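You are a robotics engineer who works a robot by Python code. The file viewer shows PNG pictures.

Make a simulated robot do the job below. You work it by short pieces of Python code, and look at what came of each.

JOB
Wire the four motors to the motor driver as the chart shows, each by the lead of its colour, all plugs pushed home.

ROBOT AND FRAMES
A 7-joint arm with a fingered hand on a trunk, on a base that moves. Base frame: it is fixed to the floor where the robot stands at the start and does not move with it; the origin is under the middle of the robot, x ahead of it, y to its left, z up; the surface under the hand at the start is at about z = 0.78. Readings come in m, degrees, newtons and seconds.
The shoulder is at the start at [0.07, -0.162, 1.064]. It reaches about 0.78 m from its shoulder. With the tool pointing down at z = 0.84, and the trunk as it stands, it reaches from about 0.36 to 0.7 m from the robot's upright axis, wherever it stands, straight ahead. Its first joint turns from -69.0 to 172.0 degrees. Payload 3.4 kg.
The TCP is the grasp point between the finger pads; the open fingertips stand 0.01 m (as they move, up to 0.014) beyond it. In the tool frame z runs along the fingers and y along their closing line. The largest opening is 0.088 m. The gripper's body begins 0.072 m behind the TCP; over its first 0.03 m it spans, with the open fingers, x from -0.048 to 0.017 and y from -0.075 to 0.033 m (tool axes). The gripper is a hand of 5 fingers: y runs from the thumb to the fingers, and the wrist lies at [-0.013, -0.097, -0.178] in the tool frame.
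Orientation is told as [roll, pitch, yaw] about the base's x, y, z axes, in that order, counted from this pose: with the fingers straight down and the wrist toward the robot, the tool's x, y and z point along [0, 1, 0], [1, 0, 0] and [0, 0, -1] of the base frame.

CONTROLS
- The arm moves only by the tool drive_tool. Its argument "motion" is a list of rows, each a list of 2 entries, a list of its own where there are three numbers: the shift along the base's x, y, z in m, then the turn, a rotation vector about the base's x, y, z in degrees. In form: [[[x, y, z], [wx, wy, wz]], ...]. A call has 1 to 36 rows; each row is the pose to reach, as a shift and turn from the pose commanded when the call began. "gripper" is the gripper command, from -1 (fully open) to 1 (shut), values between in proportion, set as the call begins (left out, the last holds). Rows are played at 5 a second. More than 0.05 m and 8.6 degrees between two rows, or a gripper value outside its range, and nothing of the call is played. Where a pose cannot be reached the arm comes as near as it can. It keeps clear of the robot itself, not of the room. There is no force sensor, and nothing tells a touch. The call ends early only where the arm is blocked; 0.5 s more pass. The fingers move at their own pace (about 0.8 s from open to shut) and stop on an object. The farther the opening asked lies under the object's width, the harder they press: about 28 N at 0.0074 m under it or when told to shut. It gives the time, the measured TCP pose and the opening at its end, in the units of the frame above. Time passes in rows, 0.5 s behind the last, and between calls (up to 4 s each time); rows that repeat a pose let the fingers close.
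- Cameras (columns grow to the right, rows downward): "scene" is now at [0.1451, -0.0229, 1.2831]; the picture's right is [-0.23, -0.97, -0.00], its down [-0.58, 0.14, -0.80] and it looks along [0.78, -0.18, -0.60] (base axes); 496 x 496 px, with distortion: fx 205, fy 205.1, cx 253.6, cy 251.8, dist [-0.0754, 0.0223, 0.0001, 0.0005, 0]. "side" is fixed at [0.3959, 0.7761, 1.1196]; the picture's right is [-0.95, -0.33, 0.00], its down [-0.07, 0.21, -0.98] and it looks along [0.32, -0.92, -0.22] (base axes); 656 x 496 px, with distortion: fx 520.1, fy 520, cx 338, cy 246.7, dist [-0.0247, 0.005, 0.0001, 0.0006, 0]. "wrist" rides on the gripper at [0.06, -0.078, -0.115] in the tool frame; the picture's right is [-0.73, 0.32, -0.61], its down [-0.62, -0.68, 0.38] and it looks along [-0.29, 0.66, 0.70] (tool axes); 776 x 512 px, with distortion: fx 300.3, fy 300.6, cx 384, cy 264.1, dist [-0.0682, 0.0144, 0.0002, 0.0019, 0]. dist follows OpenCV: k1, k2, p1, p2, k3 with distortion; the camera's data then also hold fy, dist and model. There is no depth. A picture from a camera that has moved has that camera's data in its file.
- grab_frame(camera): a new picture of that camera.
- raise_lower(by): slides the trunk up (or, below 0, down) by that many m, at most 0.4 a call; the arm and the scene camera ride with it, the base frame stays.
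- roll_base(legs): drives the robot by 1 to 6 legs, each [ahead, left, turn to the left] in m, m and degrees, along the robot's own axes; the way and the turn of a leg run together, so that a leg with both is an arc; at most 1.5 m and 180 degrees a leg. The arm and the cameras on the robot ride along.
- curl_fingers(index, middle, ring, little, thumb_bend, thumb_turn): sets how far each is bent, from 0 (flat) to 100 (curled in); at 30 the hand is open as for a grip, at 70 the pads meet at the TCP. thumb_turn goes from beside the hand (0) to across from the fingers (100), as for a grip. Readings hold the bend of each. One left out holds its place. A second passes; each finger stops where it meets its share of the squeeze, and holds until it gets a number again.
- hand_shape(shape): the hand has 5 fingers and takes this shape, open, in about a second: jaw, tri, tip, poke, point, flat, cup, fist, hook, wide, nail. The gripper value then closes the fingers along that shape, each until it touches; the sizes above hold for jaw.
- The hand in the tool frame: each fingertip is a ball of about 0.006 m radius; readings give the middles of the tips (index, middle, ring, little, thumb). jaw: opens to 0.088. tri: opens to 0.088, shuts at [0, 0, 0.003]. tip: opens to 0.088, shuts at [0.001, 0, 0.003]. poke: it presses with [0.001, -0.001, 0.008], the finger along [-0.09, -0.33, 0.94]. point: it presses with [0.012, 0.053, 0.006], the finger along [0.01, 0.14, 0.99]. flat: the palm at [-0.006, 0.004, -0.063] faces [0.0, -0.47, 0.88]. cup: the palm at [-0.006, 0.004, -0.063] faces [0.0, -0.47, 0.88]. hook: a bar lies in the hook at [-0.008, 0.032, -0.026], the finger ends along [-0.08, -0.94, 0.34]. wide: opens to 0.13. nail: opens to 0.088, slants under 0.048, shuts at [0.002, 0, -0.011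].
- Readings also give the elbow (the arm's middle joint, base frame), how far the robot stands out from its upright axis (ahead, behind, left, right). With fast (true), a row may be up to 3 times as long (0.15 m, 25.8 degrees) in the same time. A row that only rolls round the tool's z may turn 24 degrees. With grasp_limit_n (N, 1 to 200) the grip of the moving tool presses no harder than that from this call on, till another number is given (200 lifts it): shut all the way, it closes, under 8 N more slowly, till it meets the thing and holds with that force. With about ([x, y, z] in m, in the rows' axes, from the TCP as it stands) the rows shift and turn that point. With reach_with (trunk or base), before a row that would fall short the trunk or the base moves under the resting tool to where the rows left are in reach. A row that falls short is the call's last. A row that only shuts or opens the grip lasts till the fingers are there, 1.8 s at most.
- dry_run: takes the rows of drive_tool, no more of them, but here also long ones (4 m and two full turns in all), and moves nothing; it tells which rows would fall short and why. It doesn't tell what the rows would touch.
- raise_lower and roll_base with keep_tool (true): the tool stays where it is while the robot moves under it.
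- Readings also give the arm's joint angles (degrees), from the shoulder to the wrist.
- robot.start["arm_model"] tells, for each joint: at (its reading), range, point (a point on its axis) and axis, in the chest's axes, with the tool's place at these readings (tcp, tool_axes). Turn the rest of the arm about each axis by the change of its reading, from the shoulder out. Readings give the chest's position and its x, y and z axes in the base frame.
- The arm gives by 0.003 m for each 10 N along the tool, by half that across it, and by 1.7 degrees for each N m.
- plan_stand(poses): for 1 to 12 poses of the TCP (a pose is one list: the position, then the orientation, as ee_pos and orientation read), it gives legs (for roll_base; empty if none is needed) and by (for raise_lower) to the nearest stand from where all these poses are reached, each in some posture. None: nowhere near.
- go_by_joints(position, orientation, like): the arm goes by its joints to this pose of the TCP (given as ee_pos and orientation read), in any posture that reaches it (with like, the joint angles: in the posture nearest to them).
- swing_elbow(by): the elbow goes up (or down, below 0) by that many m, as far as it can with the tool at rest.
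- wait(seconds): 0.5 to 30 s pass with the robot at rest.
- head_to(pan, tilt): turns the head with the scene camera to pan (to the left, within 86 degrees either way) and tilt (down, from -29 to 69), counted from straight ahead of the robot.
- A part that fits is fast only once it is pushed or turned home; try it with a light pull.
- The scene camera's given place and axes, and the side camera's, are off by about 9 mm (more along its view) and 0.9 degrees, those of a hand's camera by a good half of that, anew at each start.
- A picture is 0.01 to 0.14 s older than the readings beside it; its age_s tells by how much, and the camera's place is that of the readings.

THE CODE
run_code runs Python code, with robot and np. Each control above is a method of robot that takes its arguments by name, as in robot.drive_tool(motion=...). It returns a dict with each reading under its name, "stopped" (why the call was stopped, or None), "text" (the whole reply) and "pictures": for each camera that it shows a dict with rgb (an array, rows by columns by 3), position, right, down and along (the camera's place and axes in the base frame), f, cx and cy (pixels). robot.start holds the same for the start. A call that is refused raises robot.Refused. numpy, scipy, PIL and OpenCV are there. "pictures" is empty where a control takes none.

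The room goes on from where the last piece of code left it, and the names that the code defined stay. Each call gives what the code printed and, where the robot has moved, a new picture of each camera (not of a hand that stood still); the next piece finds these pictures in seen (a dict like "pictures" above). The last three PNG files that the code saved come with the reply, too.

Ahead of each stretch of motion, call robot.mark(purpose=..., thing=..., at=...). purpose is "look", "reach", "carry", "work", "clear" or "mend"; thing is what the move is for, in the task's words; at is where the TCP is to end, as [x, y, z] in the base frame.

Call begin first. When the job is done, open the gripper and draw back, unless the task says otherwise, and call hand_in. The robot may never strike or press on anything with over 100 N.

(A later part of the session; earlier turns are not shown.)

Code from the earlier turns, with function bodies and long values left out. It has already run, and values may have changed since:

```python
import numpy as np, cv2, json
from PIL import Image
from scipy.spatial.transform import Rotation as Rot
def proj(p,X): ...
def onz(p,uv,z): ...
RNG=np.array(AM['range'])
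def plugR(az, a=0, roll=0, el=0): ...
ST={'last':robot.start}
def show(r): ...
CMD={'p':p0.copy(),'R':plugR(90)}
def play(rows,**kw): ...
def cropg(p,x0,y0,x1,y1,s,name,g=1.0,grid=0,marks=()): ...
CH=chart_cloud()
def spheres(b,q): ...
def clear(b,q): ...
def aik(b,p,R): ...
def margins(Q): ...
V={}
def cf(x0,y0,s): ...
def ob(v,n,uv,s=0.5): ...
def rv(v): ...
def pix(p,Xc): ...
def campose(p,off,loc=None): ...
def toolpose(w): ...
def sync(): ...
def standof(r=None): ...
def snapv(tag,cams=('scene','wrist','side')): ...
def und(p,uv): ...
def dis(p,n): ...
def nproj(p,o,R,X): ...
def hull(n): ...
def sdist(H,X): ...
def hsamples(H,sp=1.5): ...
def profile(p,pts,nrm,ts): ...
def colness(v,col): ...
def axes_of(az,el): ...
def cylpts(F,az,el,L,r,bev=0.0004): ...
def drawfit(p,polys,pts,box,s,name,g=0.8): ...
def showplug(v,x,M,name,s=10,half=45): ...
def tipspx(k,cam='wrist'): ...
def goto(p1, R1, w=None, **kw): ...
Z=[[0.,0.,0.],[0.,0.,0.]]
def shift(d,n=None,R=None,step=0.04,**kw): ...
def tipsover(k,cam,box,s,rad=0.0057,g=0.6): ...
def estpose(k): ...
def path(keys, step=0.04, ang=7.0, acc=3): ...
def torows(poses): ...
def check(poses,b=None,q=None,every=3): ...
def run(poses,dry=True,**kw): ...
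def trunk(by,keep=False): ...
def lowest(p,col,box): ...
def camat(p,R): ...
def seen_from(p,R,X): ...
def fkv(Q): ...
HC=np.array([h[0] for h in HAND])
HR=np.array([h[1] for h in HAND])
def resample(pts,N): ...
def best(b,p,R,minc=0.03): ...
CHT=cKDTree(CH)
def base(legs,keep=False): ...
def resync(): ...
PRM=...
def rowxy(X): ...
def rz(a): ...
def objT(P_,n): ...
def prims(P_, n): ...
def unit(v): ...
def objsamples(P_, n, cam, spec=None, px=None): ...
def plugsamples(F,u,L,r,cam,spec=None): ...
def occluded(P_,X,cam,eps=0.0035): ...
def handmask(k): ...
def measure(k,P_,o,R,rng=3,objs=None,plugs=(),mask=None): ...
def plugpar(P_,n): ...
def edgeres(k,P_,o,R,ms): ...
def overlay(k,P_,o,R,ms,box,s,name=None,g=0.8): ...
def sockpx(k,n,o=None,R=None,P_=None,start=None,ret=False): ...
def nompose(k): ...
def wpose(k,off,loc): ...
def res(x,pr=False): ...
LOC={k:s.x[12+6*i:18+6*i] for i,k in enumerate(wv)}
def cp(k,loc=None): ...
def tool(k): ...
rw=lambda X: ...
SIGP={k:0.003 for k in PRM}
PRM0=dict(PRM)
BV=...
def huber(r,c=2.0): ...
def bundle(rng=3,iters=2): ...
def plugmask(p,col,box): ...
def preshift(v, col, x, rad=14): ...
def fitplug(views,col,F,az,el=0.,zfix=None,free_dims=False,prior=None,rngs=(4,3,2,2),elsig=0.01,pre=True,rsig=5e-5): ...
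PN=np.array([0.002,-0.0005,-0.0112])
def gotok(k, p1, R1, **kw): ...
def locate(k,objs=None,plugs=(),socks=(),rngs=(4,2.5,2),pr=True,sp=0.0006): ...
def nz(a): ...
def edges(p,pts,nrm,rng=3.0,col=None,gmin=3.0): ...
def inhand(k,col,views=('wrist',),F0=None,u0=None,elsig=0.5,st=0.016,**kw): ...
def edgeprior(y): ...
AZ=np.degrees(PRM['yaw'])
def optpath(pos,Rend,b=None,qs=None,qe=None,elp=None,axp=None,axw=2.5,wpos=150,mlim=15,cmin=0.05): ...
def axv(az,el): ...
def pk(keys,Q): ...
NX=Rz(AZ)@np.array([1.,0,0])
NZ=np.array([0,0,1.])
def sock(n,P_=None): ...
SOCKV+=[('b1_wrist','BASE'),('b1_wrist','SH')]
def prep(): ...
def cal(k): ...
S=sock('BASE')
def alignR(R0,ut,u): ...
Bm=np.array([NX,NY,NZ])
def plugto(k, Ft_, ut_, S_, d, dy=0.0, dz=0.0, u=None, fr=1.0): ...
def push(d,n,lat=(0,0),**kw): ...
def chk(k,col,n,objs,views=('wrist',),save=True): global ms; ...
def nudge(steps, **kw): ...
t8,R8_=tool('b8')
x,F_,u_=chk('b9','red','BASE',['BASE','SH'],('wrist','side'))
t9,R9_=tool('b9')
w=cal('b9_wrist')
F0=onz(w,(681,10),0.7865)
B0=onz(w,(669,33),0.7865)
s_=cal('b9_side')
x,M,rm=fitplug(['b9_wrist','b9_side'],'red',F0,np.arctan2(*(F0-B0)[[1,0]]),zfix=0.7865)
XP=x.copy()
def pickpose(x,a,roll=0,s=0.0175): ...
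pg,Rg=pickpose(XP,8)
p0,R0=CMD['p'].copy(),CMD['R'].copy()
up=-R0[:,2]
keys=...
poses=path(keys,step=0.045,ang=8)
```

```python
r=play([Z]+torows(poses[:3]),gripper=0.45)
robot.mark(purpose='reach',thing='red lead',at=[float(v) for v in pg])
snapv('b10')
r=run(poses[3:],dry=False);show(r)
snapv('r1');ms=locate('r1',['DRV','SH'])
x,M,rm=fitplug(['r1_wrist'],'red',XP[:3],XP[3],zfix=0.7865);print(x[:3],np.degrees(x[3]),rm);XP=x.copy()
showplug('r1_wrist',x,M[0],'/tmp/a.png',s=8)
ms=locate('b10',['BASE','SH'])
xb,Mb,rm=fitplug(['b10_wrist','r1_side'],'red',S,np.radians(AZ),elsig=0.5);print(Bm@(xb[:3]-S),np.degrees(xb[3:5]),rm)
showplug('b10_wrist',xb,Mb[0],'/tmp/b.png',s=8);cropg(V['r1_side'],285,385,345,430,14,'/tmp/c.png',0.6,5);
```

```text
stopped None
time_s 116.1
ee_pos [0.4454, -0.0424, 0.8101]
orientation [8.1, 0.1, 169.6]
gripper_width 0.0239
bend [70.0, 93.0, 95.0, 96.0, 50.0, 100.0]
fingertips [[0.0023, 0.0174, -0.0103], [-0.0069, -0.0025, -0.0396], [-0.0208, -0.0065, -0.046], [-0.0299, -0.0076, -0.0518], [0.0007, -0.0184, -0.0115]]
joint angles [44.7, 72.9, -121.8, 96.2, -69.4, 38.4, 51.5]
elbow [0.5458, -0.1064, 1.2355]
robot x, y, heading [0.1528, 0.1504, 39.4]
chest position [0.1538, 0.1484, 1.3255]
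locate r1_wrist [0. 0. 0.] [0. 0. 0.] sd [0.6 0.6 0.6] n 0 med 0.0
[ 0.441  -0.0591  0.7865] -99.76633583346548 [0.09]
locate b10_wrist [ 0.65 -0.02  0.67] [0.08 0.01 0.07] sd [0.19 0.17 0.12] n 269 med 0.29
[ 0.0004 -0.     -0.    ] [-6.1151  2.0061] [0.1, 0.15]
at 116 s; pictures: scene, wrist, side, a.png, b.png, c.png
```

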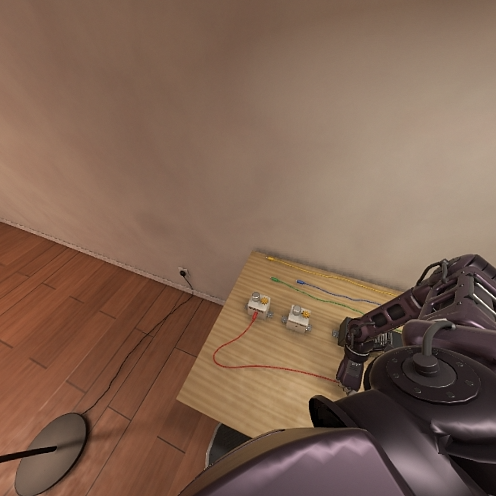

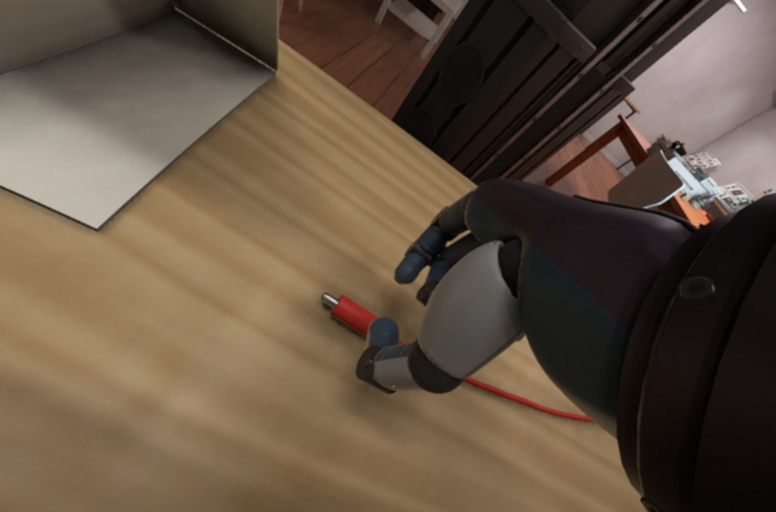

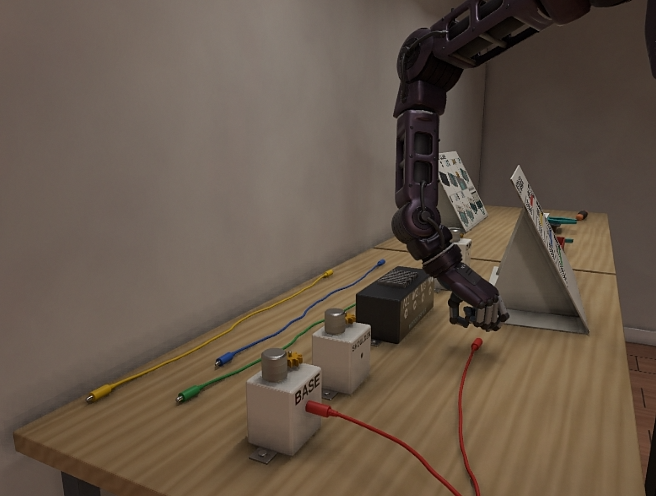

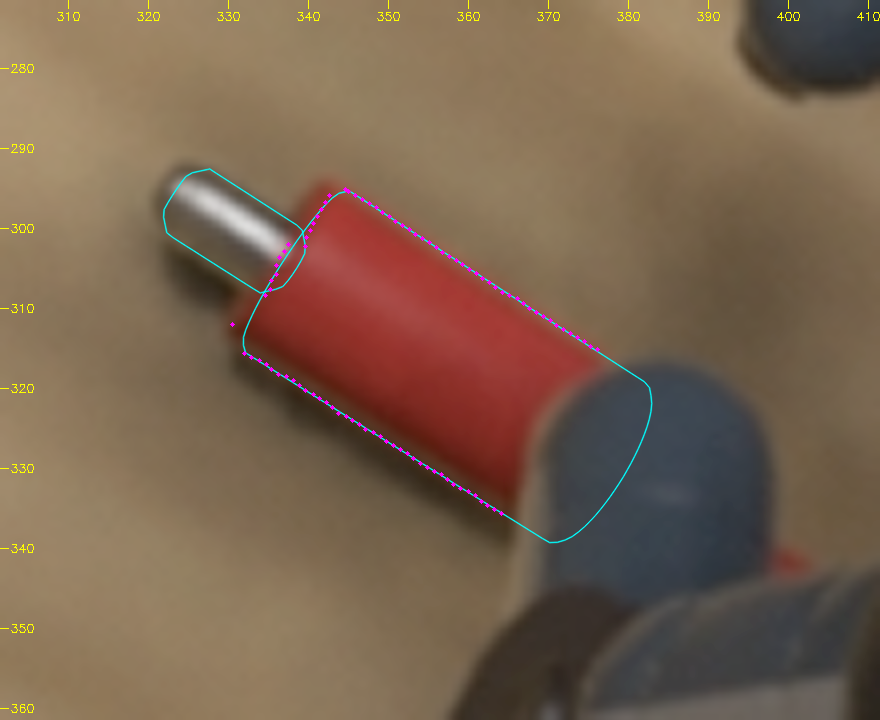

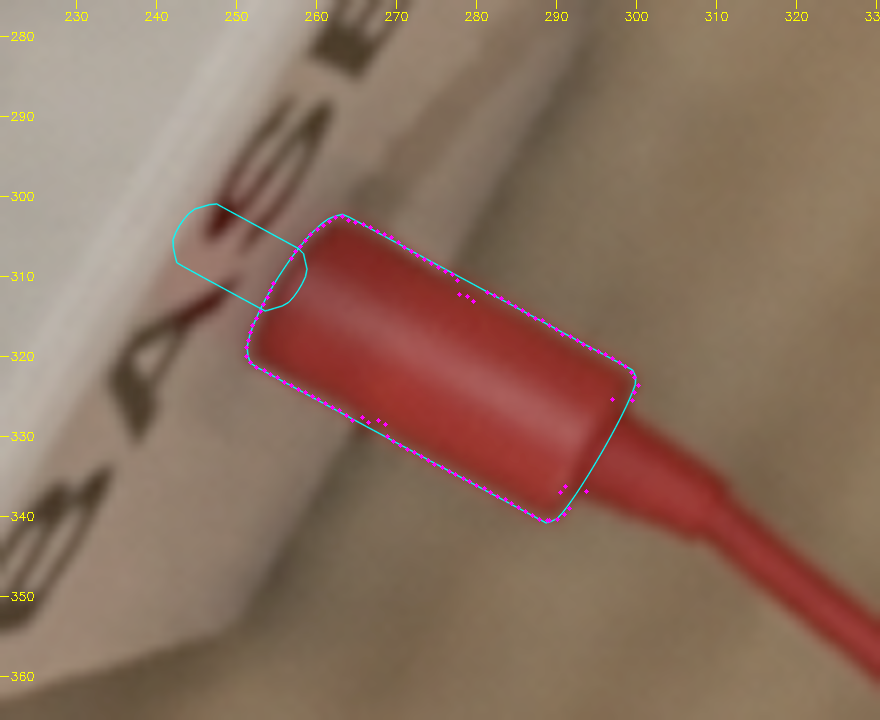

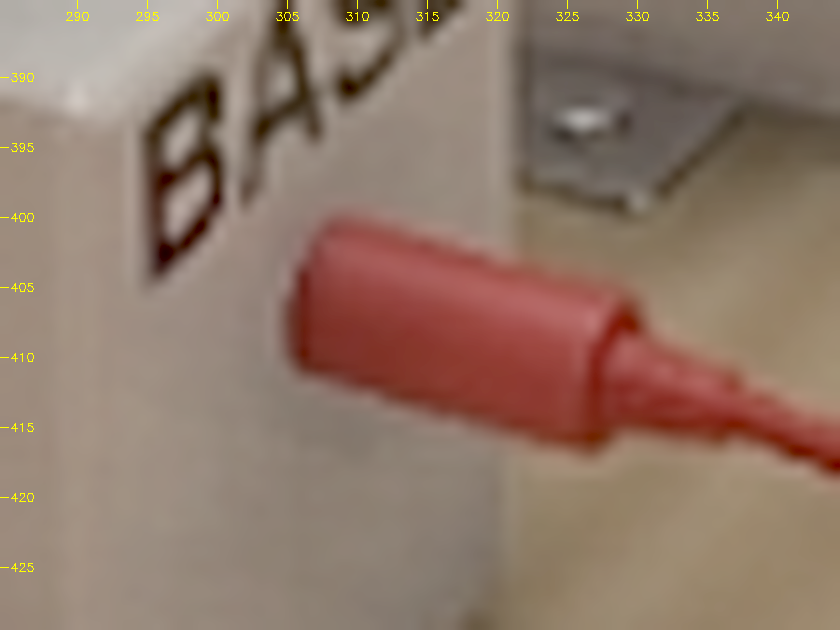

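```python
print(RNG)
b0=standof()
for dz in (0,0.1):
 b=(b0[0],b0[1],b0[2],b0[3]+dz)
 for a_ in (8,13,18):
  for roll in (-10,-5,0,5):
    p,R=pickpose(XP,a_,0);b1_=best(b,p,R)
    R2=plugR(AZ,a_,roll);p2=sock('M3')-NX*0.0175-R2@PN;b2_=best(b,p2,R2);b3_=best(b,p2-NX*0.045,R2)
    print(dz,a_,roll,None if b1_ is None else round(b1_[0]),[None if bb is None else (round(bb[0]),bb[1].round(0).tolist(),float(round(bb[3],3))) for bb in (b2_,b3_)])
```

```text
[[ -66.  170.]
 [ -23.  147.]
 [-147.  147.]
 [   2.  144.]
 [-164.  164.]
 [ -81.   81.]
 [-172.  172.]]
0 8 -10 38 [(11, [50.0, 66.0, -136.0, 98.0, -133.0, 68.0, 27.0], 0.124), (9, [44.0, 65.0, -133.0, 104.0, -138.0, 72.0, 35.0], 0.108)]
0 8 -5 38 [(16, [46.0, 71.0, -130.0, 100.0, -138.0, 65.0, 26.0], 0.11), (12, [39.0, 70.0, -127.0, 106.0, -143.0, 69.0, 34.0], 0.093)]
0 8 0 38 [(20, [39.0, 75.0, -121.0, 102.0, -142.0, 61.0, 24.0], 0.096), (16, [40.0, 73.0, -128.0, 107.0, -148.0, 64.0, 35.0], 0.082)]
0 8 5 38 [(19, [39.0, 78.0, -122.0, 102.0, -145.0, 55.0, 25.0], 0.086), (12, [40.0, 75.0, -129.0, 108.0, -152.0, 58.0, 37.0], 0.071)]
0 13 -10 37 [(10, [47.0, 66.0, -134.0, 99.0, -139.0, 71.0, 34.0], 0.118), (8, [46.0, 62.0, -139.0, 105.0, -141.0, 73.0, 44.0], 0.109)]
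0 13 -5 37 [(13, [43.0, 70.0, -128.0, 101.0, -144.0, 68.0, 33.0], 0.104), (10, [42.0, 67.0, -134.0, 107.0, -147.0, 71.0, 43.0], 0.093)]
0 13 0 37 [(17, [44.0, 73.0, -130.0, 103.0, -147.0, 62.0, 34.0], 0.094), (12, [43.0, 70.0, -135.0, 108.0, -152.0, 66.0, 45.0], 0.082)]
0 13 5 37 [(13, [45.0, 75.0, -131.0, 103.0, -151.0, 57.0, 36.0], 0.084), (7, [44.0, 72.0, -137.0, 109.0, -157.0, 61.0, 48.0], 0.07)]
0 18 -10 33 [(7, [49.0, 63.0, -140.0, 100.0, -142.0, 72.0, 43.0], 0.118), (4, [43.0, 61.0, -137.0, 105.0, -145.0, 77.0, 50.0], 0.105)]
0 18 -5 33 [(12, [46.0, 67.0, -135.0, 102.0, -147.0, 69.0, 42.0], 0.103), (8, [44.0, 63.0, -139.0, 107.0, -150.0, 73.0, 52.0], 0.095)]
0 18 0 33 [(12, [41.0, 72.0, -128.0, 103.0, -152.0, 66.0, 41.0], 0.088), (8, [39.0, 68.0, -133.0, 108.0, -156.0, 70.0, 52.0], 0.079)]
0 18 5 33 [(8, [48.0, 72.0, -138.0, 104.0, -156.0, 59.0, 47.0], 0.082), (3, [45.0, 68.0, -142.0, 109.0, -161.0, 65.0, 58.0], 0.071)]
0.1 8 -10 38 [(24, [30.0, 50.0, -123.0, 68.0, -128.0, 57.0, 20.0], 0.128), (20, [27.0, 50.0, -123.0, 75.0, -133.0, 61.0, 29.0], 0.115)]
0.1 8 -5 38 [(27, [28.0, 54.0, -118.0, 71.0, -133.0, 54.0, 21.0], 0.115), (24, [27.0, 52.0, -123.0, 77.0, -137.0, 56.0, 32.0], 0.103)]
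0.1 8 0 38 [(27, [27.0, 56.0, -118.0, 73.0, -137.0, 49.0, 23.0], 0.106), (22, [27.0, 55.0, -124.0, 80.0, -142.0, 51.0, 35.0], 0.092)]
0.1 8 5 38 [(23, [27.0, 59.0, -118.0, 75.0, -141.0, 43.0, 26.0], 0.095), (17, [30.0, 56.0, -130.0, 81.0, -147.0, 45.0, 42.0], 0.081)]
0.1 13 -10 35 [(22, [29.0, 49.0, -123.0, 69.0, -133.0, 59.0, 28.0], 0.123), (19, [28.0, 47.0, -128.0, 75.0, -136.0, 62.0, 38.0], 0.114)]
0.1 13 -5 35 [(25, [26.0, 53.0, -117.0, 72.0, -139.0, 56.0, 29.0], 0.11), (22, [26.0, 51.0, -123.0, 78.0, -142.0, 59.0, 39.0], 0.1)]
0.1 13 0 35 [(22, [29.0, 54.0, -124.0, 74.0, -142.0, 50.0, 35.0], 0.102), (18, [29.0, 52.0, -129.0, 80.0, -146.0, 53.0, 46.0], 0.092)]
0.1 13 5 35 [(17, [29.0, 57.0, -124.0, 76.0, -147.0, 45.0, 39.0], 0.09), (12, [31.0, 53.0, -135.0, 82.0, -152.0, 48.0, 53.0], 0.08)]
0.1 18 -10 33 [(20, [30.0, 47.0, -127.0, 69.0, -136.0, 60.0, 37.0], 0.121), (16, [27.0, 46.0, -127.0, 75.0, -140.0, 65.0, 44.0], 0.112)]
0.1 18 -5 33 [(21, [27.0, 51.0, -123.0, 72.0, -143.0, 58.0, 38.0], 0.108), (19, [27.0, 49.0, -128.0, 77.0, -145.0, 61.0, 48.0], 0.101)]
0.1 18 0 33 [(18, [30.0, 52.0, -129.0, 74.0, -146.0, 52.0, 45.0], 0.1), (14, [30.0, 49.0, -133.0, 80.0, -149.0, 56.0, 55.0], 0.092)]
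0.1 18 5 33 [(13, [30.0, 54.0, -129.0, 76.0, -151.0, 48.0, 50.0], 0.088), (8, [29.0, 52.0, -134.0, 81.0, -156.0, 52.0, 60.0], 0.079)]
at 116 s; pictures: none, as the robot has not moved
```

```python
def cmdfor(k,p1,R1):
    t,Rt=tool(k);return CMD['p']+np.array(p1)-t,R1@Rt.T@CMD['R']
XP[:3]+=axes_of(XP[3],0)[0]*0.0008
pg,Rg=pickpose(XP,15);pg[2]-=0.0016;print(pg)
pc,Rc=cmdfor('r1',pg,Rg)
poses=[(pc+[0,0,0.024],Rot.from_matrix([CMD['R'],Rc]).mean().as_matrix()),(pc+[0,0,0.012],Rc),(pc+[0,0,0.004],Rc),(pc,Rc)]
r=run(poses);show(r)
snapv('r2');x,M,F_,u_=inhand('r2','red',('wrist',),PN+np.array([np.cos(.26),0,np.sin(.26)])*0.0175,[np.cos(.26),0,np.sin(.26)],elsig=0.01,zfix=0.7865)
showplug('r2_wrist',x,M[0],'/tmp/a.png',s=6,half=60)
```

```text
[ 0.4432 -0.0435  0.7736]
stopped None
time_s 117.3
ee_pos [0.4427, -0.0435, 0.7754]
orientation [15.2, -0.2, 170.3]
gripper_width 0.0241
bend [70.0, 93.0, 95.0, 96.0, 50.0, 100.0]
fingertips [[0.002, 0.0181, -0.0109], [-0.0069, -0.0025, -0.0396], [-0.0208, -0.0065, -0.046], [-0.0299, -0.0076, -0.0518], [0.0024, -0.0178, -0.0116]]
joint angles [41.8, 63.4, -122.3, 86.2, -68.1, 40.9, 55.5]
elbow [0.5532, -0.0697, 1.1954]
robot x, y, heading [0.1528, 0.1504, 39.4]
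chest position [0.1543, 0.1504, 1.3268]
r2 ('wrist',) F [ 0.4394 -0.0599  0.7865] az,el [-99.8   0.1] | tool F [ 0.0195 -0.     -0.0062] yaw,pitch [ 0.2 15.1] pinch at 0.0176 [-0.0001 -0.0108] [0.12] r 0.00649
at 117 s; pictures: scene, wrist, side, a.png
```

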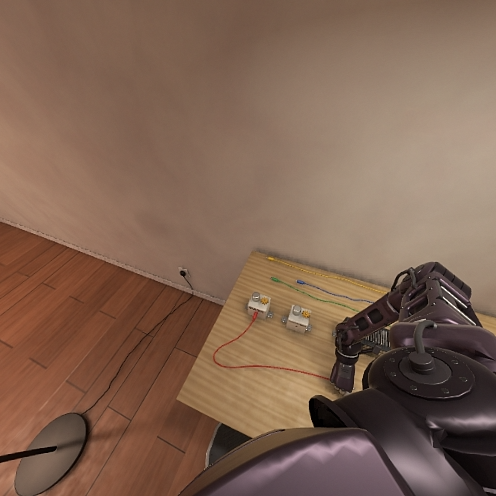

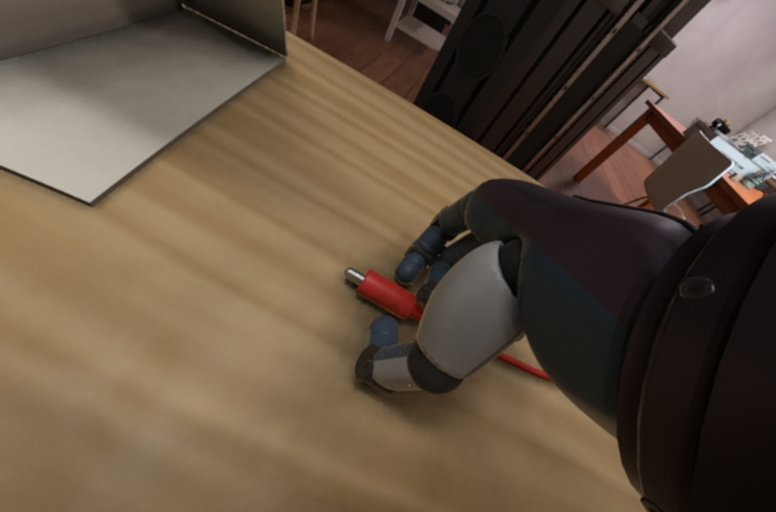

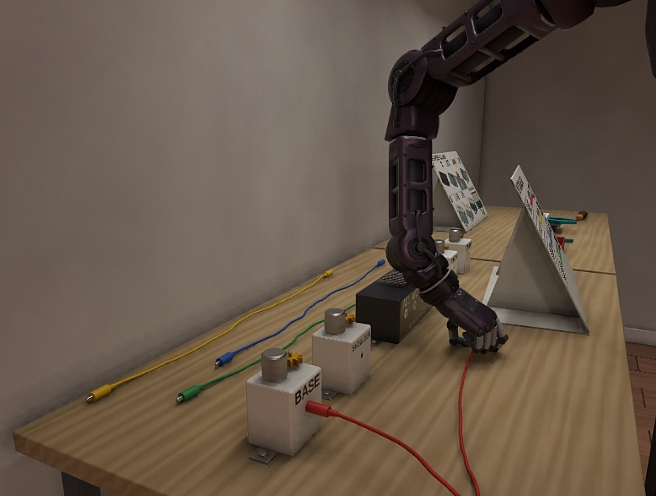

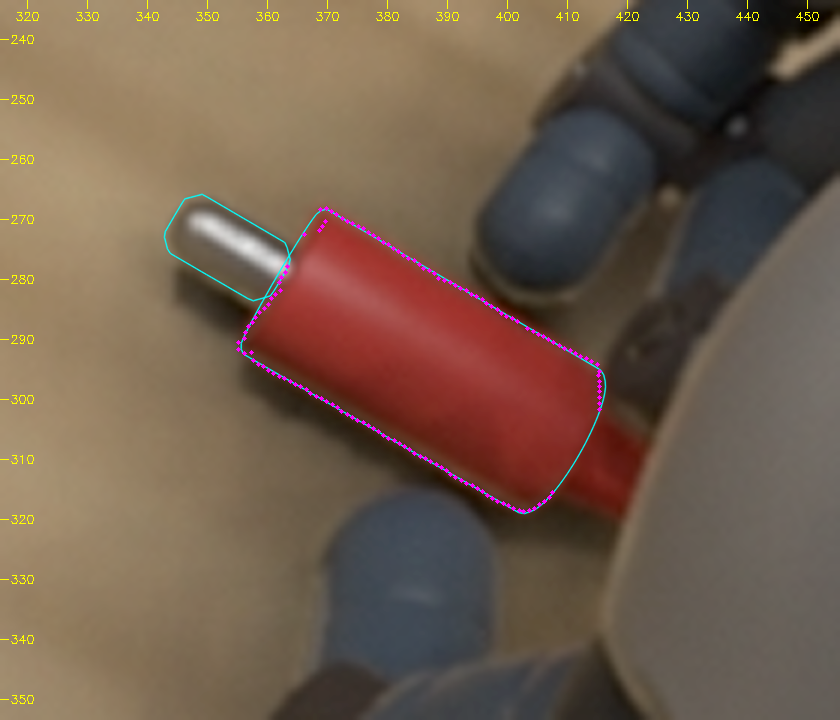

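```python
r=play([Z],gripper=1,grasp_limit_n=5);print(r['gripper_width'],r['fingertips'][0],r['fingertips'][4])
Ft=F_.copy();UP=unit([np.cos(np.radians(15)),0,np.sin(np.radians(15))])
S=sock('M3');R=alignR(plugR(AZ,15,-3),UP,NX);p=S-NX*0.042-R@Ft
p0,R0=CMD['p'].copy(),CMD['R'].copy()
lift=[(p0+[0,0,0.008*i],R0) for i in (1,2,3)]
sv=dict(CMD);CMD['p']=lift[-1][0]
mid=(np.array([0.452,-0.095,0.822]),plugR(-60,15,-1))
poses=lift+path([mid,(p,R)],step=0.03,ang=7.5,acc=2);CMD.update(sv)
check(poses);print(robot.dry_run(motion=torows(poses))['text'])
if r['gripper_width']>0.004:
    robot.mark(purpose='carry',thing='red lead',at=[float(v) for v in p])
    r=run(poses,grasp_limit_n=11);show(r)
    snapv('r3');ms=locate('r3',['DRV'],socks=('M3','M4'))
    x,M,F_,u_=inhand('r3','red',('wrist',),Ft,UP);print('rel',Bm@(x[:3]-S))
    overlay('r3_wrist',PRM,*cp('r3_wrist'),ms,(150,60,500,400),3,'/tmp/b.png');showplug('r3_wrist',x,M[0],'/tmp/a.png',s=8)
```

```text
0.0133 [0.0036, 0.0109, -0.0116] [0.0018, -0.0136, -0.012]
0 [ 0.442 -0.044  0.782] [  45.   64. -126.   88.  -67.   40.   55.] jump 4 el [ 0.56 -0.07  1.2 ] (0.1, 'hand') n 60
3 [ 0.443 -0.049  0.801] [  49.   67. -129.   94.  -73.   41.   59.] jump 4 el [ 0.56 -0.08  1.22] (0.089, 'hand') n 54
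6 [ 0.447 -0.078  0.818] [  52.   69. -131.  101.  -94.   49.   60.] jump 7 el [ 0.56 -0.09  1.23] (0.035, 'hand') n 58
9 [ 0.455 -0.102  0.822] [  49.   69. -130.  105. -113.   57.   58.] jump 6 el [ 0.56 -0.09  1.23] (0.0, 'hand') n 58
12 [ 0.47  -0.122  0.821] [  44.   69. -128.  107. -131.   65.   53.] jump 6 el [ 0.55 -0.1   1.22] (0.008, 'hand') n 62
15 [ 0.489 -0.136  0.815] [  36.   69. -125.  107. -149.   71.   45.] jump 6 el [ 0.54 -0.11  1.21] (0.013, 'hand') n 76
16 [ 0.493 -0.138  0.814] [  35.   70. -125.  107. -152.   71.   43.] jump 3 el [ 0.54 -0.11  1.21] (0.02, 'hand') n 85
every row is in reach
fingertips at the last pose, as now bent (base frame): [[0.493, -0.147, 0.824], [0.477, -0.131, 0.85], [0.463, -0.126, 0.852], [0.453, -0.123, 0.855], [0.494, -0.123, 0.824]]
stopped None
time_s 122.5
ee_pos [0.4935, -0.1373, 0.8137]
orientation [14.9, -3.0, -96.6]
gripper_width 0.0082
bend [74.0, 100.0, 100.0, 100.0, 50.0, 100.0]
fingertips [[0.0029, 0.0082, -0.0114], [-0.0074, -0.0016, -0.0479], [-0.0216, -0.0048, -0.0526], [-0.0308, -0.0049, -0.0583], [0.0018, -0.0127, -0.0112]]
joint angles [37.8, 69.4, -128.4, 107.5, -151.0, 71.1, 44.3]
elbow [0.5386, -0.1045, 1.2094]
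robot x, y, heading [0.1528, 0.1504, 39.4]
chest position [0.1544, 0.15, 1.3236]
locate r3_wrist [ 0.68 -0.32  0.04] [ 0.02 -0.01  0.06] sd [0.2  0.3  0.23] n 59 med 0.25
r3 ('wrist',) F [ 0.5114 -0.1375  0.826 ] az,el [-4.5  4.6] | tool F [ 0.0201 -0.0017 -0.0074] yaw,pitch [-1.7 10.2] pinch at 0.0179 [-0.0011 -0.0106] [0.08] r 0.00646
rel [-0.0406  0.002   0.0009]
at 123 s; pictures: scene, wrist, side, b.png, a.png
```

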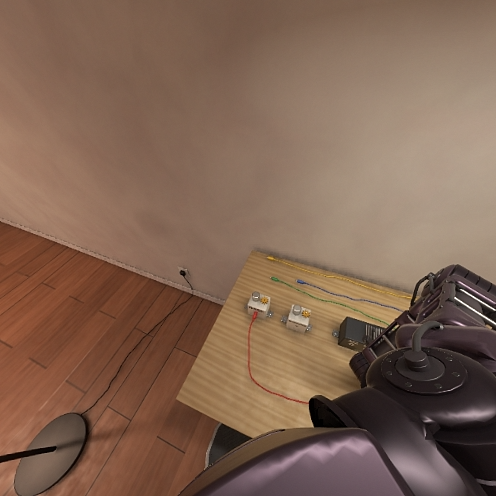

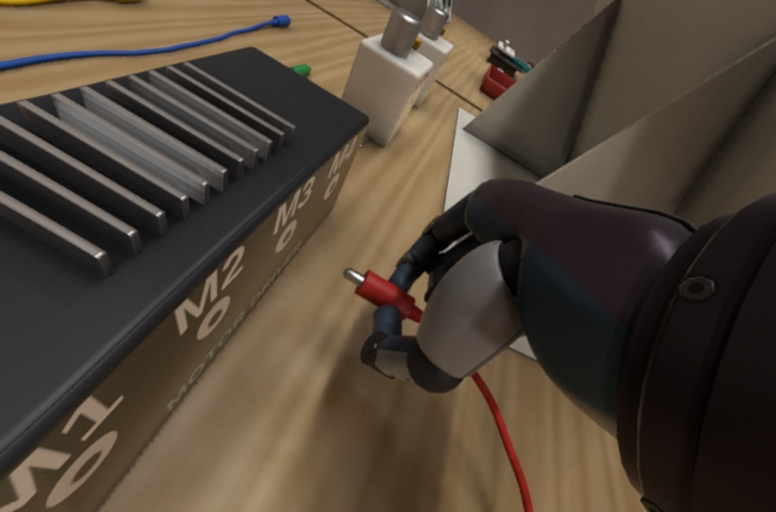

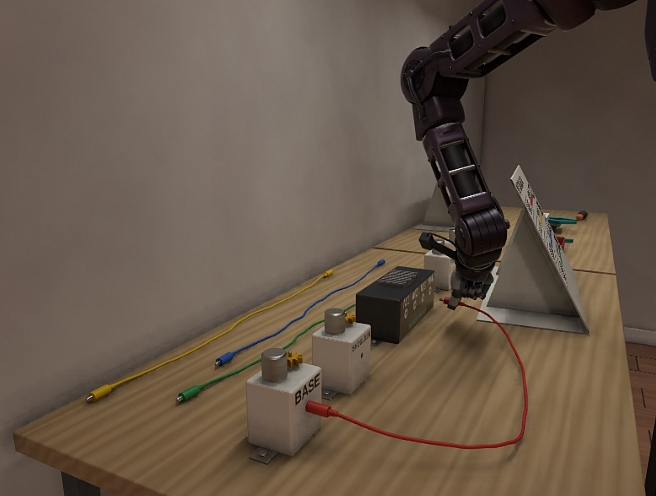

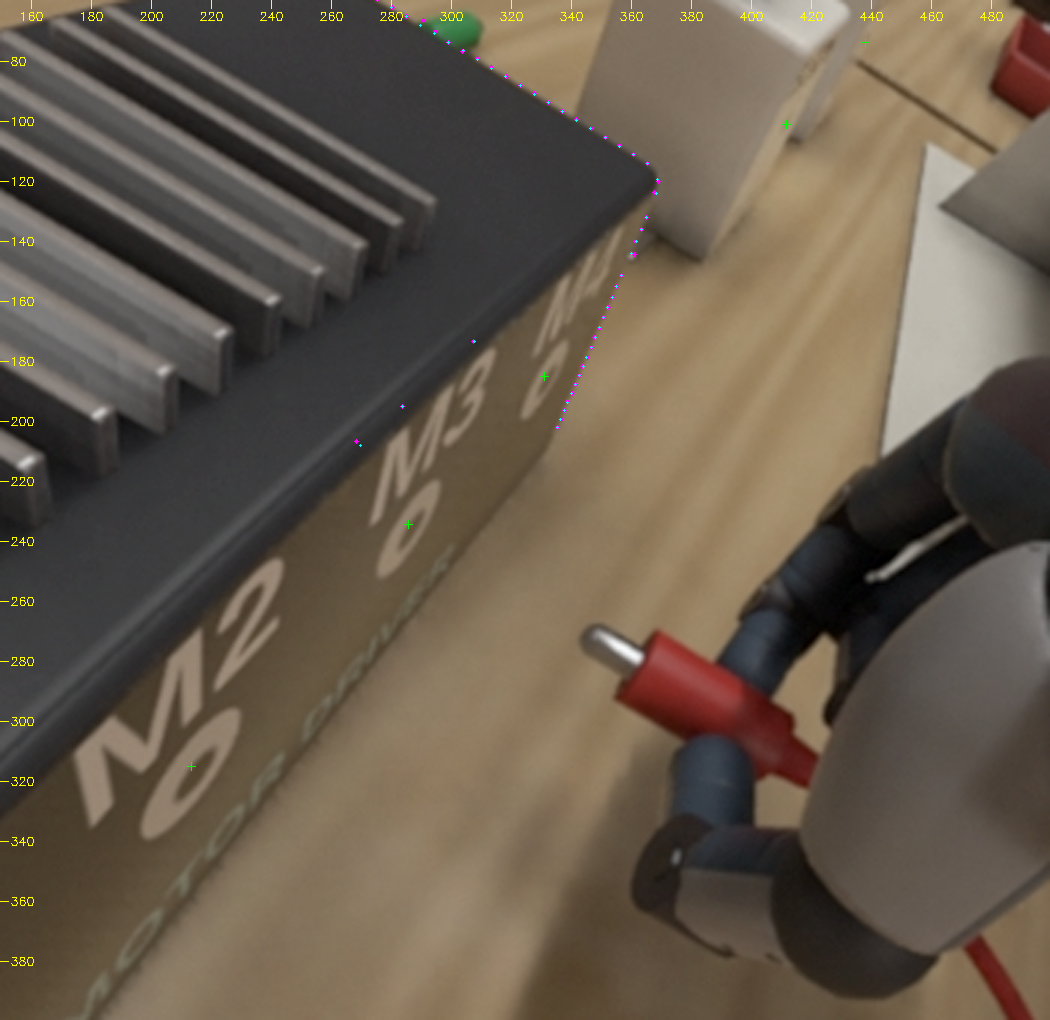

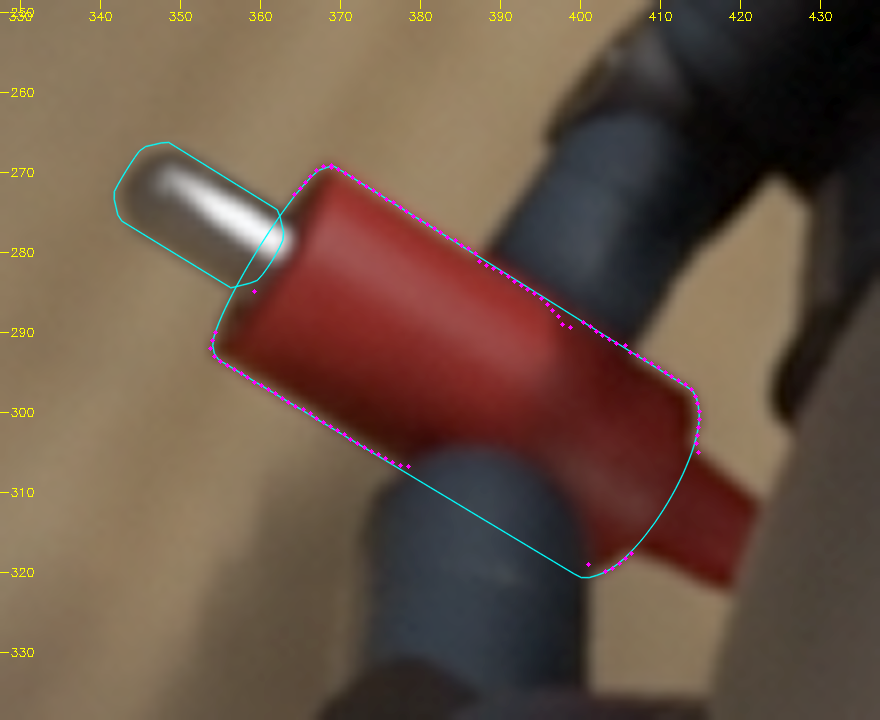

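```python
a=cropg(V['r1_side'],420,150,600,350,4,None,0.8,20);b=cropg(V['r3_side'],420,150,600,350,4,None,0.8,20)
Image.fromarray(np.hstack([a,b])).save('/tmp/a.png')
def shiftof(k1,k2,box):
    A=V[k1]['rgb'][box[1]:box[3],box[0]:box[2]].astype(np.float32).mean(2);B=V[k2]['rgb'][box[1]:box[3],box[0]:box[2]].astype(np.float32).mean(2)
    return cv2.phaseCorrelate(A,B,cv2.createHanningWindow(A.shape[::-1],cv2.CV_32F))
print(shiftof('r1_side','r3_side',(530,200,600,345)),shiftof('b1_side','r3_side',(530,200,600,345)))
q=[49.,69.,-130.,105.,-113.,57.,58.]
for s_ in spheres(standof(),np.array(q)):
    d,i=CHT.query(s_[0])
    if d-s_[1]<0.03: print(s_,d-s_[1],CH[i])
print(CH.min(0),CH.max(0))
x2,M2,Ft2,ut2=inhand('r3','red',('wrist','side'),F_,u_);print('rel',Bm@(x2[:3]-S))
showplug('r3_side',x2,M2[1],'/tmp/b.png',s=20,half=15)
for n in ('M1','M2','M3','M4'): print(n,sockpx('r3_wrist',n)-proj(cal('r3_wrist'),sock(n)))
```

```text
((-0.020886816428919985, 0.005526948613649552), 0.9929499277803633) ((-0.020328406593257853, -0.009904912387881382), 0.9737896836687018)
(array([ 0.4036, -0.1435,  0.9495]), 0.045, 'hand') 0.0038910011304292974 [ 0.3751 -0.178   0.9692]
[ 0.2567 -0.592   0.778 ] [ 0.4433 -0.178   1.042 ]
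r3 ('wrist', 'side') F [ 0.5114 -0.1374  0.826 ] az,el [-4.2  5. ] | tool F [ 0.0201 -0.0018 -0.0075] yaw,pitch [-2.   9.8] pinch at 0.0179 [-0.0011 -0.0105] [0.08, 0.21] r 0.00646
rel [-0.0406  0.002   0.001 ]
M1 [0.67   3.2888]
M2 [0.6285 1.8806]
M3 [-0.0419  1.6974]
M4 [-0.0738  0.6741]
at 123 s; pictures: a.png, b.png
```

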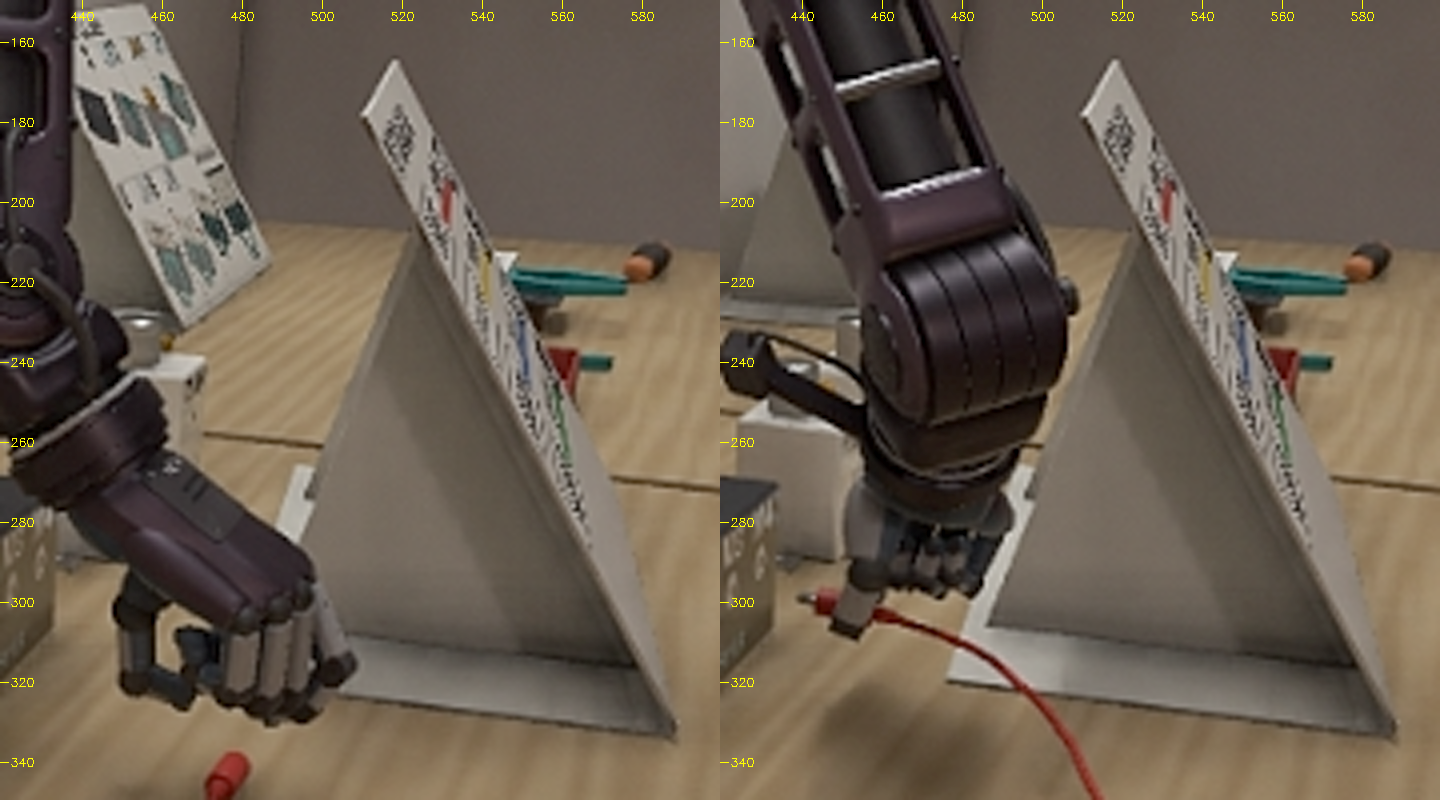

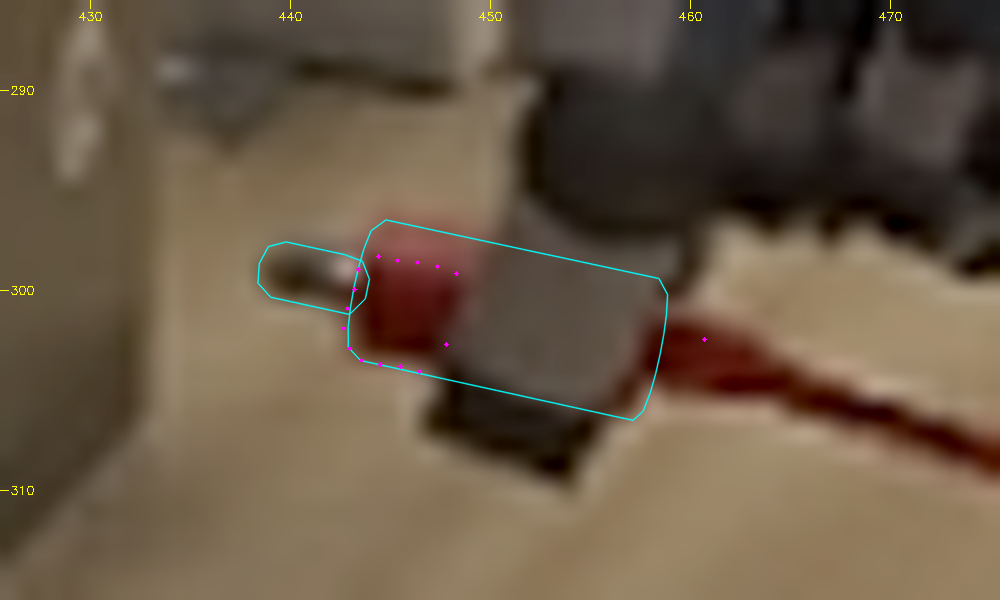

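```python
print(BV,SOCKV)
w=cal('r3_wrist')
cropg(V['r3_wrist'],20,160,360,512,3,'/tmp/a.png',0.8,20,[proj(w,sock(n)) for n in ('M1','M2','M3','M4')]+[tuple(sockpx('r3_wrist',n))+((255,0,0),) for n in ('M1','M2','M3','M4')]);
```

```text
{'start_wrist': ('gL', 'bL', 'yL'), 'way1_wrist': ('gL', 'bL', 'yL'), 'way2_wrist': ('gL', 'bL', 'yL'), 'rh_wrist': ('gL', 'bL', 'yL'), 'rl_wrist': ('gL', 'bL', 'yL'), 'rh2_wrist': ('gL', 'bL', 'yL'), 'rd2_wrist': ('gL', 'bL', 'yL'), 'rl3_wrist': ('gL', 'bL', 'yL'), 'rmid_wrist': ('gL', 'bL', 'yL'), 'rpull_wrist': ('gL', 'bL', 'yL'), 'turn_wrist': ('gL', 'bL', 'yL'), 'p2high_wrist': ('gL', 'bL', 'yL'), 'p2h_wrist': ('gL', 'bL', 'yL'), 'start_side': ('gL', 'bL', 'yL'), 'b1_wrist': ()} [('start_wrist', 'BASE'), ('start_wrist', 'SH'), ('start_wrist', 'EL'), ('way1_wrist', 'BASE'), ('way1_wrist', 'SH'), ('way1_wrist', 'M1'), ('way1_wrist', 'M2'), ('way1_wrist', 'M3'), ('way1_wrist', 'M4'), ('start_side', 'BASE'), ('start_side', 'SH'), ('start_side', 'M1'), ('start_side', 'M2'), ('start_side', 'M3'), ('start_side', 'M4'), ('b1_wrist', 'BASE'), ('b1_wrist', 'SH')]
at 123 s; pictures: a.png
```

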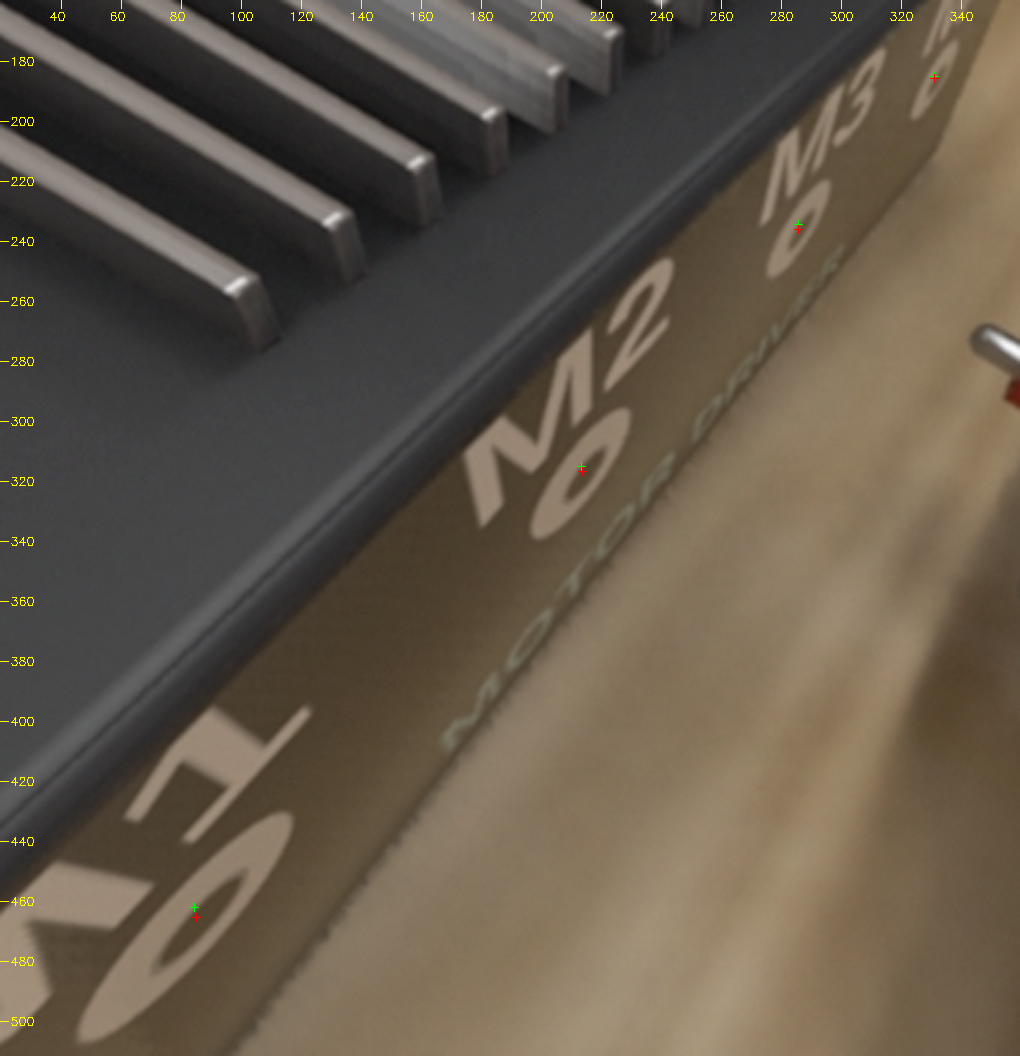

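```python
print(SIGP['dsx'],PRM0['dsx'],SIGP['sx'],PRM0['sx'],SIGP['dzs'],SIGP['DRVa'],SIGP['dsp'],PRM['DRVa'])
PRM0['dsx']=-0.0009;SIGP['dsx']=0.0005
BV['r3_wrist']=();SOCKV+= [('r3_wrist',n) for n in ('M1','M2','M3','M4')]
for it in range(2):
    st,sd=bundle(3,2)
print(st);prep();print(LOC['r3_wrist'][:3]*1000)
S=sock('M3');print(S)
x2,M2,Ft2,ut2=inhand('r3','red',('wrist','side'),F_,u_);print('rel',Bm@(x2[:3]-S))
```

```text
0.001 0.0 0.001 0.0 0.003 0.0003 0.003 0.00015676531177723305
{'start_wrist': (333, 0.72), 'way1_wrist': (444, 0.53), 'way2_wrist': (281, 0.48), 'rh_wrist': (35, 0.25), 'rl_wrist': (45, 0.24), 'rh2_wrist': (35, 0.28), 'rd2_wrist': (25, 0.22), 'rl3_wrist': (84, 0.68), 'rmid_wrist': (470, 0.53), 'rpull_wrist': (326, 0.35), 'turn_wrist': (318, 0.33), 'p2high_wrist': (16, 0.24), 'p2h_wrist': (72, 0.33), 'start_side': (598, 0.68), 'b1_wrist': (211, 0.35), 'r3_wrist': (213, 0.48), None: (196, 0.41)}
{'yaw': -113.14, 'zt': 780.15, 'zs': 825.19, 'mw': 69.33, 'md': 58.74, 'mh': 32.02, 'mr': 2.18, 'mo': -0.09, 'cx': 33.56, 'cy': 13.94, 'cr': 13.96, 'cz': 62.39, 't0': 17.97, 't1': 41.28, 'tl': 56.37, 'tt': 1.52, 'dw': 209.52, 'dd': 79.44, 'dh': 32.0, 'dr': 1.84, 'do': -0.34, 'dzs': 825.38, 'dsp': 48.1, 'dt0': 28.0, 'dt1': 51.04, 'dtl': 126.31, 'pr': 6.45, 'BASEx': 564.16, 'BASEy': 354.47, 'SHx': 564.07, 'SHy': 204.53, 'DRVx': 563.77, 'DRVy': -55.79, 'sx': -0.93, 'dsx': -0.14}
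wrist [ 0.0809  6.5137 -1.4333] [ 0.2613 -0.3647 -0.228 ] side [ 0.769  -4.2021  2.2795] [ 0.0679 -0.2392 -0.4956]
[('start_', 'BASE', [0.04, -0.04]), ('start_', 'SH', [-0.03, -0.06]), ('start_', 'EL', [-0.09, 0.05]), ('way1_', 'BASE', [-0.03, -0.07]), ('way1_', 'SH', [-0.01, 0.01]), ('way1_', 'M1', [-0.08, -0.0]), ('way1_', 'M2', [0.12, -0.01]), ('way1_', 'M3', [0.15, -0.01]), ('way1_', 'M4', [0.07, 0.07]), ('start', 'BASE', [-0.07, 0.07]), ('start', 'SH', [-0.06, 0.01]), ('start', 'M1', [-0.28, 0.13]), ('start', 'M2', [-0.07, -0.23]), ('start', 'M3', [-0.01, 0.05]), ('start', 'M4', [-0.04, -0.01]), ('b1_', 'BASE', [0.65, -0.05]), ('b1_', 'SH', [0.01, -0.02]), ('r3_', 'M1', [0.01, 0.02]), ('r3_', 'M2', [0.39, -0.07]), ('r3_', 'M3', [-0.11, 0.53]), ('r3_', 'M4', [-0.07, 0.03])]
[ 0.7368 -0.3993  0.1139]
[ 0.551  -0.143   0.8254]
r3 ('wrist', 'side') F [ 0.5113 -0.1372  0.826 ] az,el [-3.9  5.6] | tool F [ 0.0201 -0.0018 -0.0075] yaw,pitch [-2.5  9.2] pinch at 0.0179 [-0.0011 -0.0104] [0.08, 0.19] r 0.00646
rel [-0.0401  0.0013  0.0006]
at 123 s; pictures: none, as the robot has not moved
```

```python
AZ=np.degrees(PRM['yaw']);NX=np.array([np.cos(PRM['yaw']),np.sin(PRM['yaw']),0]);NY=np.cross(NZ,NX);Bm=np.array([NX,NY,NZ])
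Ft=Ft2.copy();UP=ut2.copy()
def safe(poses,cmin=0.012,b=None,q=None):
    b=b or standof();q=np.array(ST['last']['joint angles']) if q is None else q;worst=(1,None)
    for i,(p,R) in enumerate(poses):
        Q,EL=aik(b,p,R)
        if not len(Q): print(i,'NO IK');return False
        j=np.argmin(np.linalg.norm(Q-q,axis=1)-0.05*np.minimum(margins(Q),25));q=Q[j];c=clear(b,q)
        if c[0]<worst[0]: worst=(c[0],c[1],i)
    print('chart clearance',worst,'end q',q.round(0));return worst[0]>=cmin
pc,Rc=plugto('r3',Ft,UP,S,0.0135)
poses=path([(pc,Rc)],step=0.012,acc=2)
if safe(poses):
    robot.mark(purpose='carry',thing='red lead',at=[float(v) for v in pc])
    r=run(poses);show(r)
    x,F_,u_=chk('r4','red','M3',['DRV'],('wrist','side'))
    cropg(V['r4_side'],405,275,475,325,14,'/tmp/b.png',0.6,5,[proj(cal('r4_side'),S)]);
```

```text
chart clearance (0.024, 'hand', 0) end q [  45.   72. -130.  104. -141.   65.   31.]
stopped None
time_s 123.8
ee_pos [0.5182, -0.1411, 0.8146]
orientation [9.3, -3.0, -98.7]
gripper_width 0.008
bend [74.0, 100.0, 100.0, 100.0, 50.0, 100.0]
fingertips [[0.002, 0.0099, -0.0104], [-0.0074, -0.0016, -0.0479], [-0.0203, -0.0041, -0.0535], [-0.0308, -0.0049, -0.0583], [0.0018, -0.0127, -0.0112]]
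joint angles [39.6, 73.1, -123.2, 103.5, -141.5, 65.7, 29.8]
elbow [0.539, -0.1108, 1.2268]
robot x, y, heading [0.1528, 0.1504, 39.4]
chest position [0.1544, 0.1499, 1.3241]
locate r4_wrist [0.46 0.59 0.42] [ 0.01 -0.02 -0.05] sd [0.12 0.3  0.13] n 59 med 0.13
r4 ('wrist', 'side') F [ 0.5362 -0.1429  0.8237] az,el [-13.1  -6.6] | tool F [ 0.0191  0.0002 -0.0056] yaw,pitch [ 4.  16.1] pinch at 0.0174 [-0.001  -0.0104] [0.15, 0.57] r 0.0065
rel [-0.0147 -0.0017 -0.0017] tip [-0.0053 -0.0027 -0.0028] tips [[0.002, 0.0099, -0.0104], [0.0018, -0.0127, -0.0112]] 0.008
at 124 s; pictures: scene, wrist, side, a.png, b.png
```

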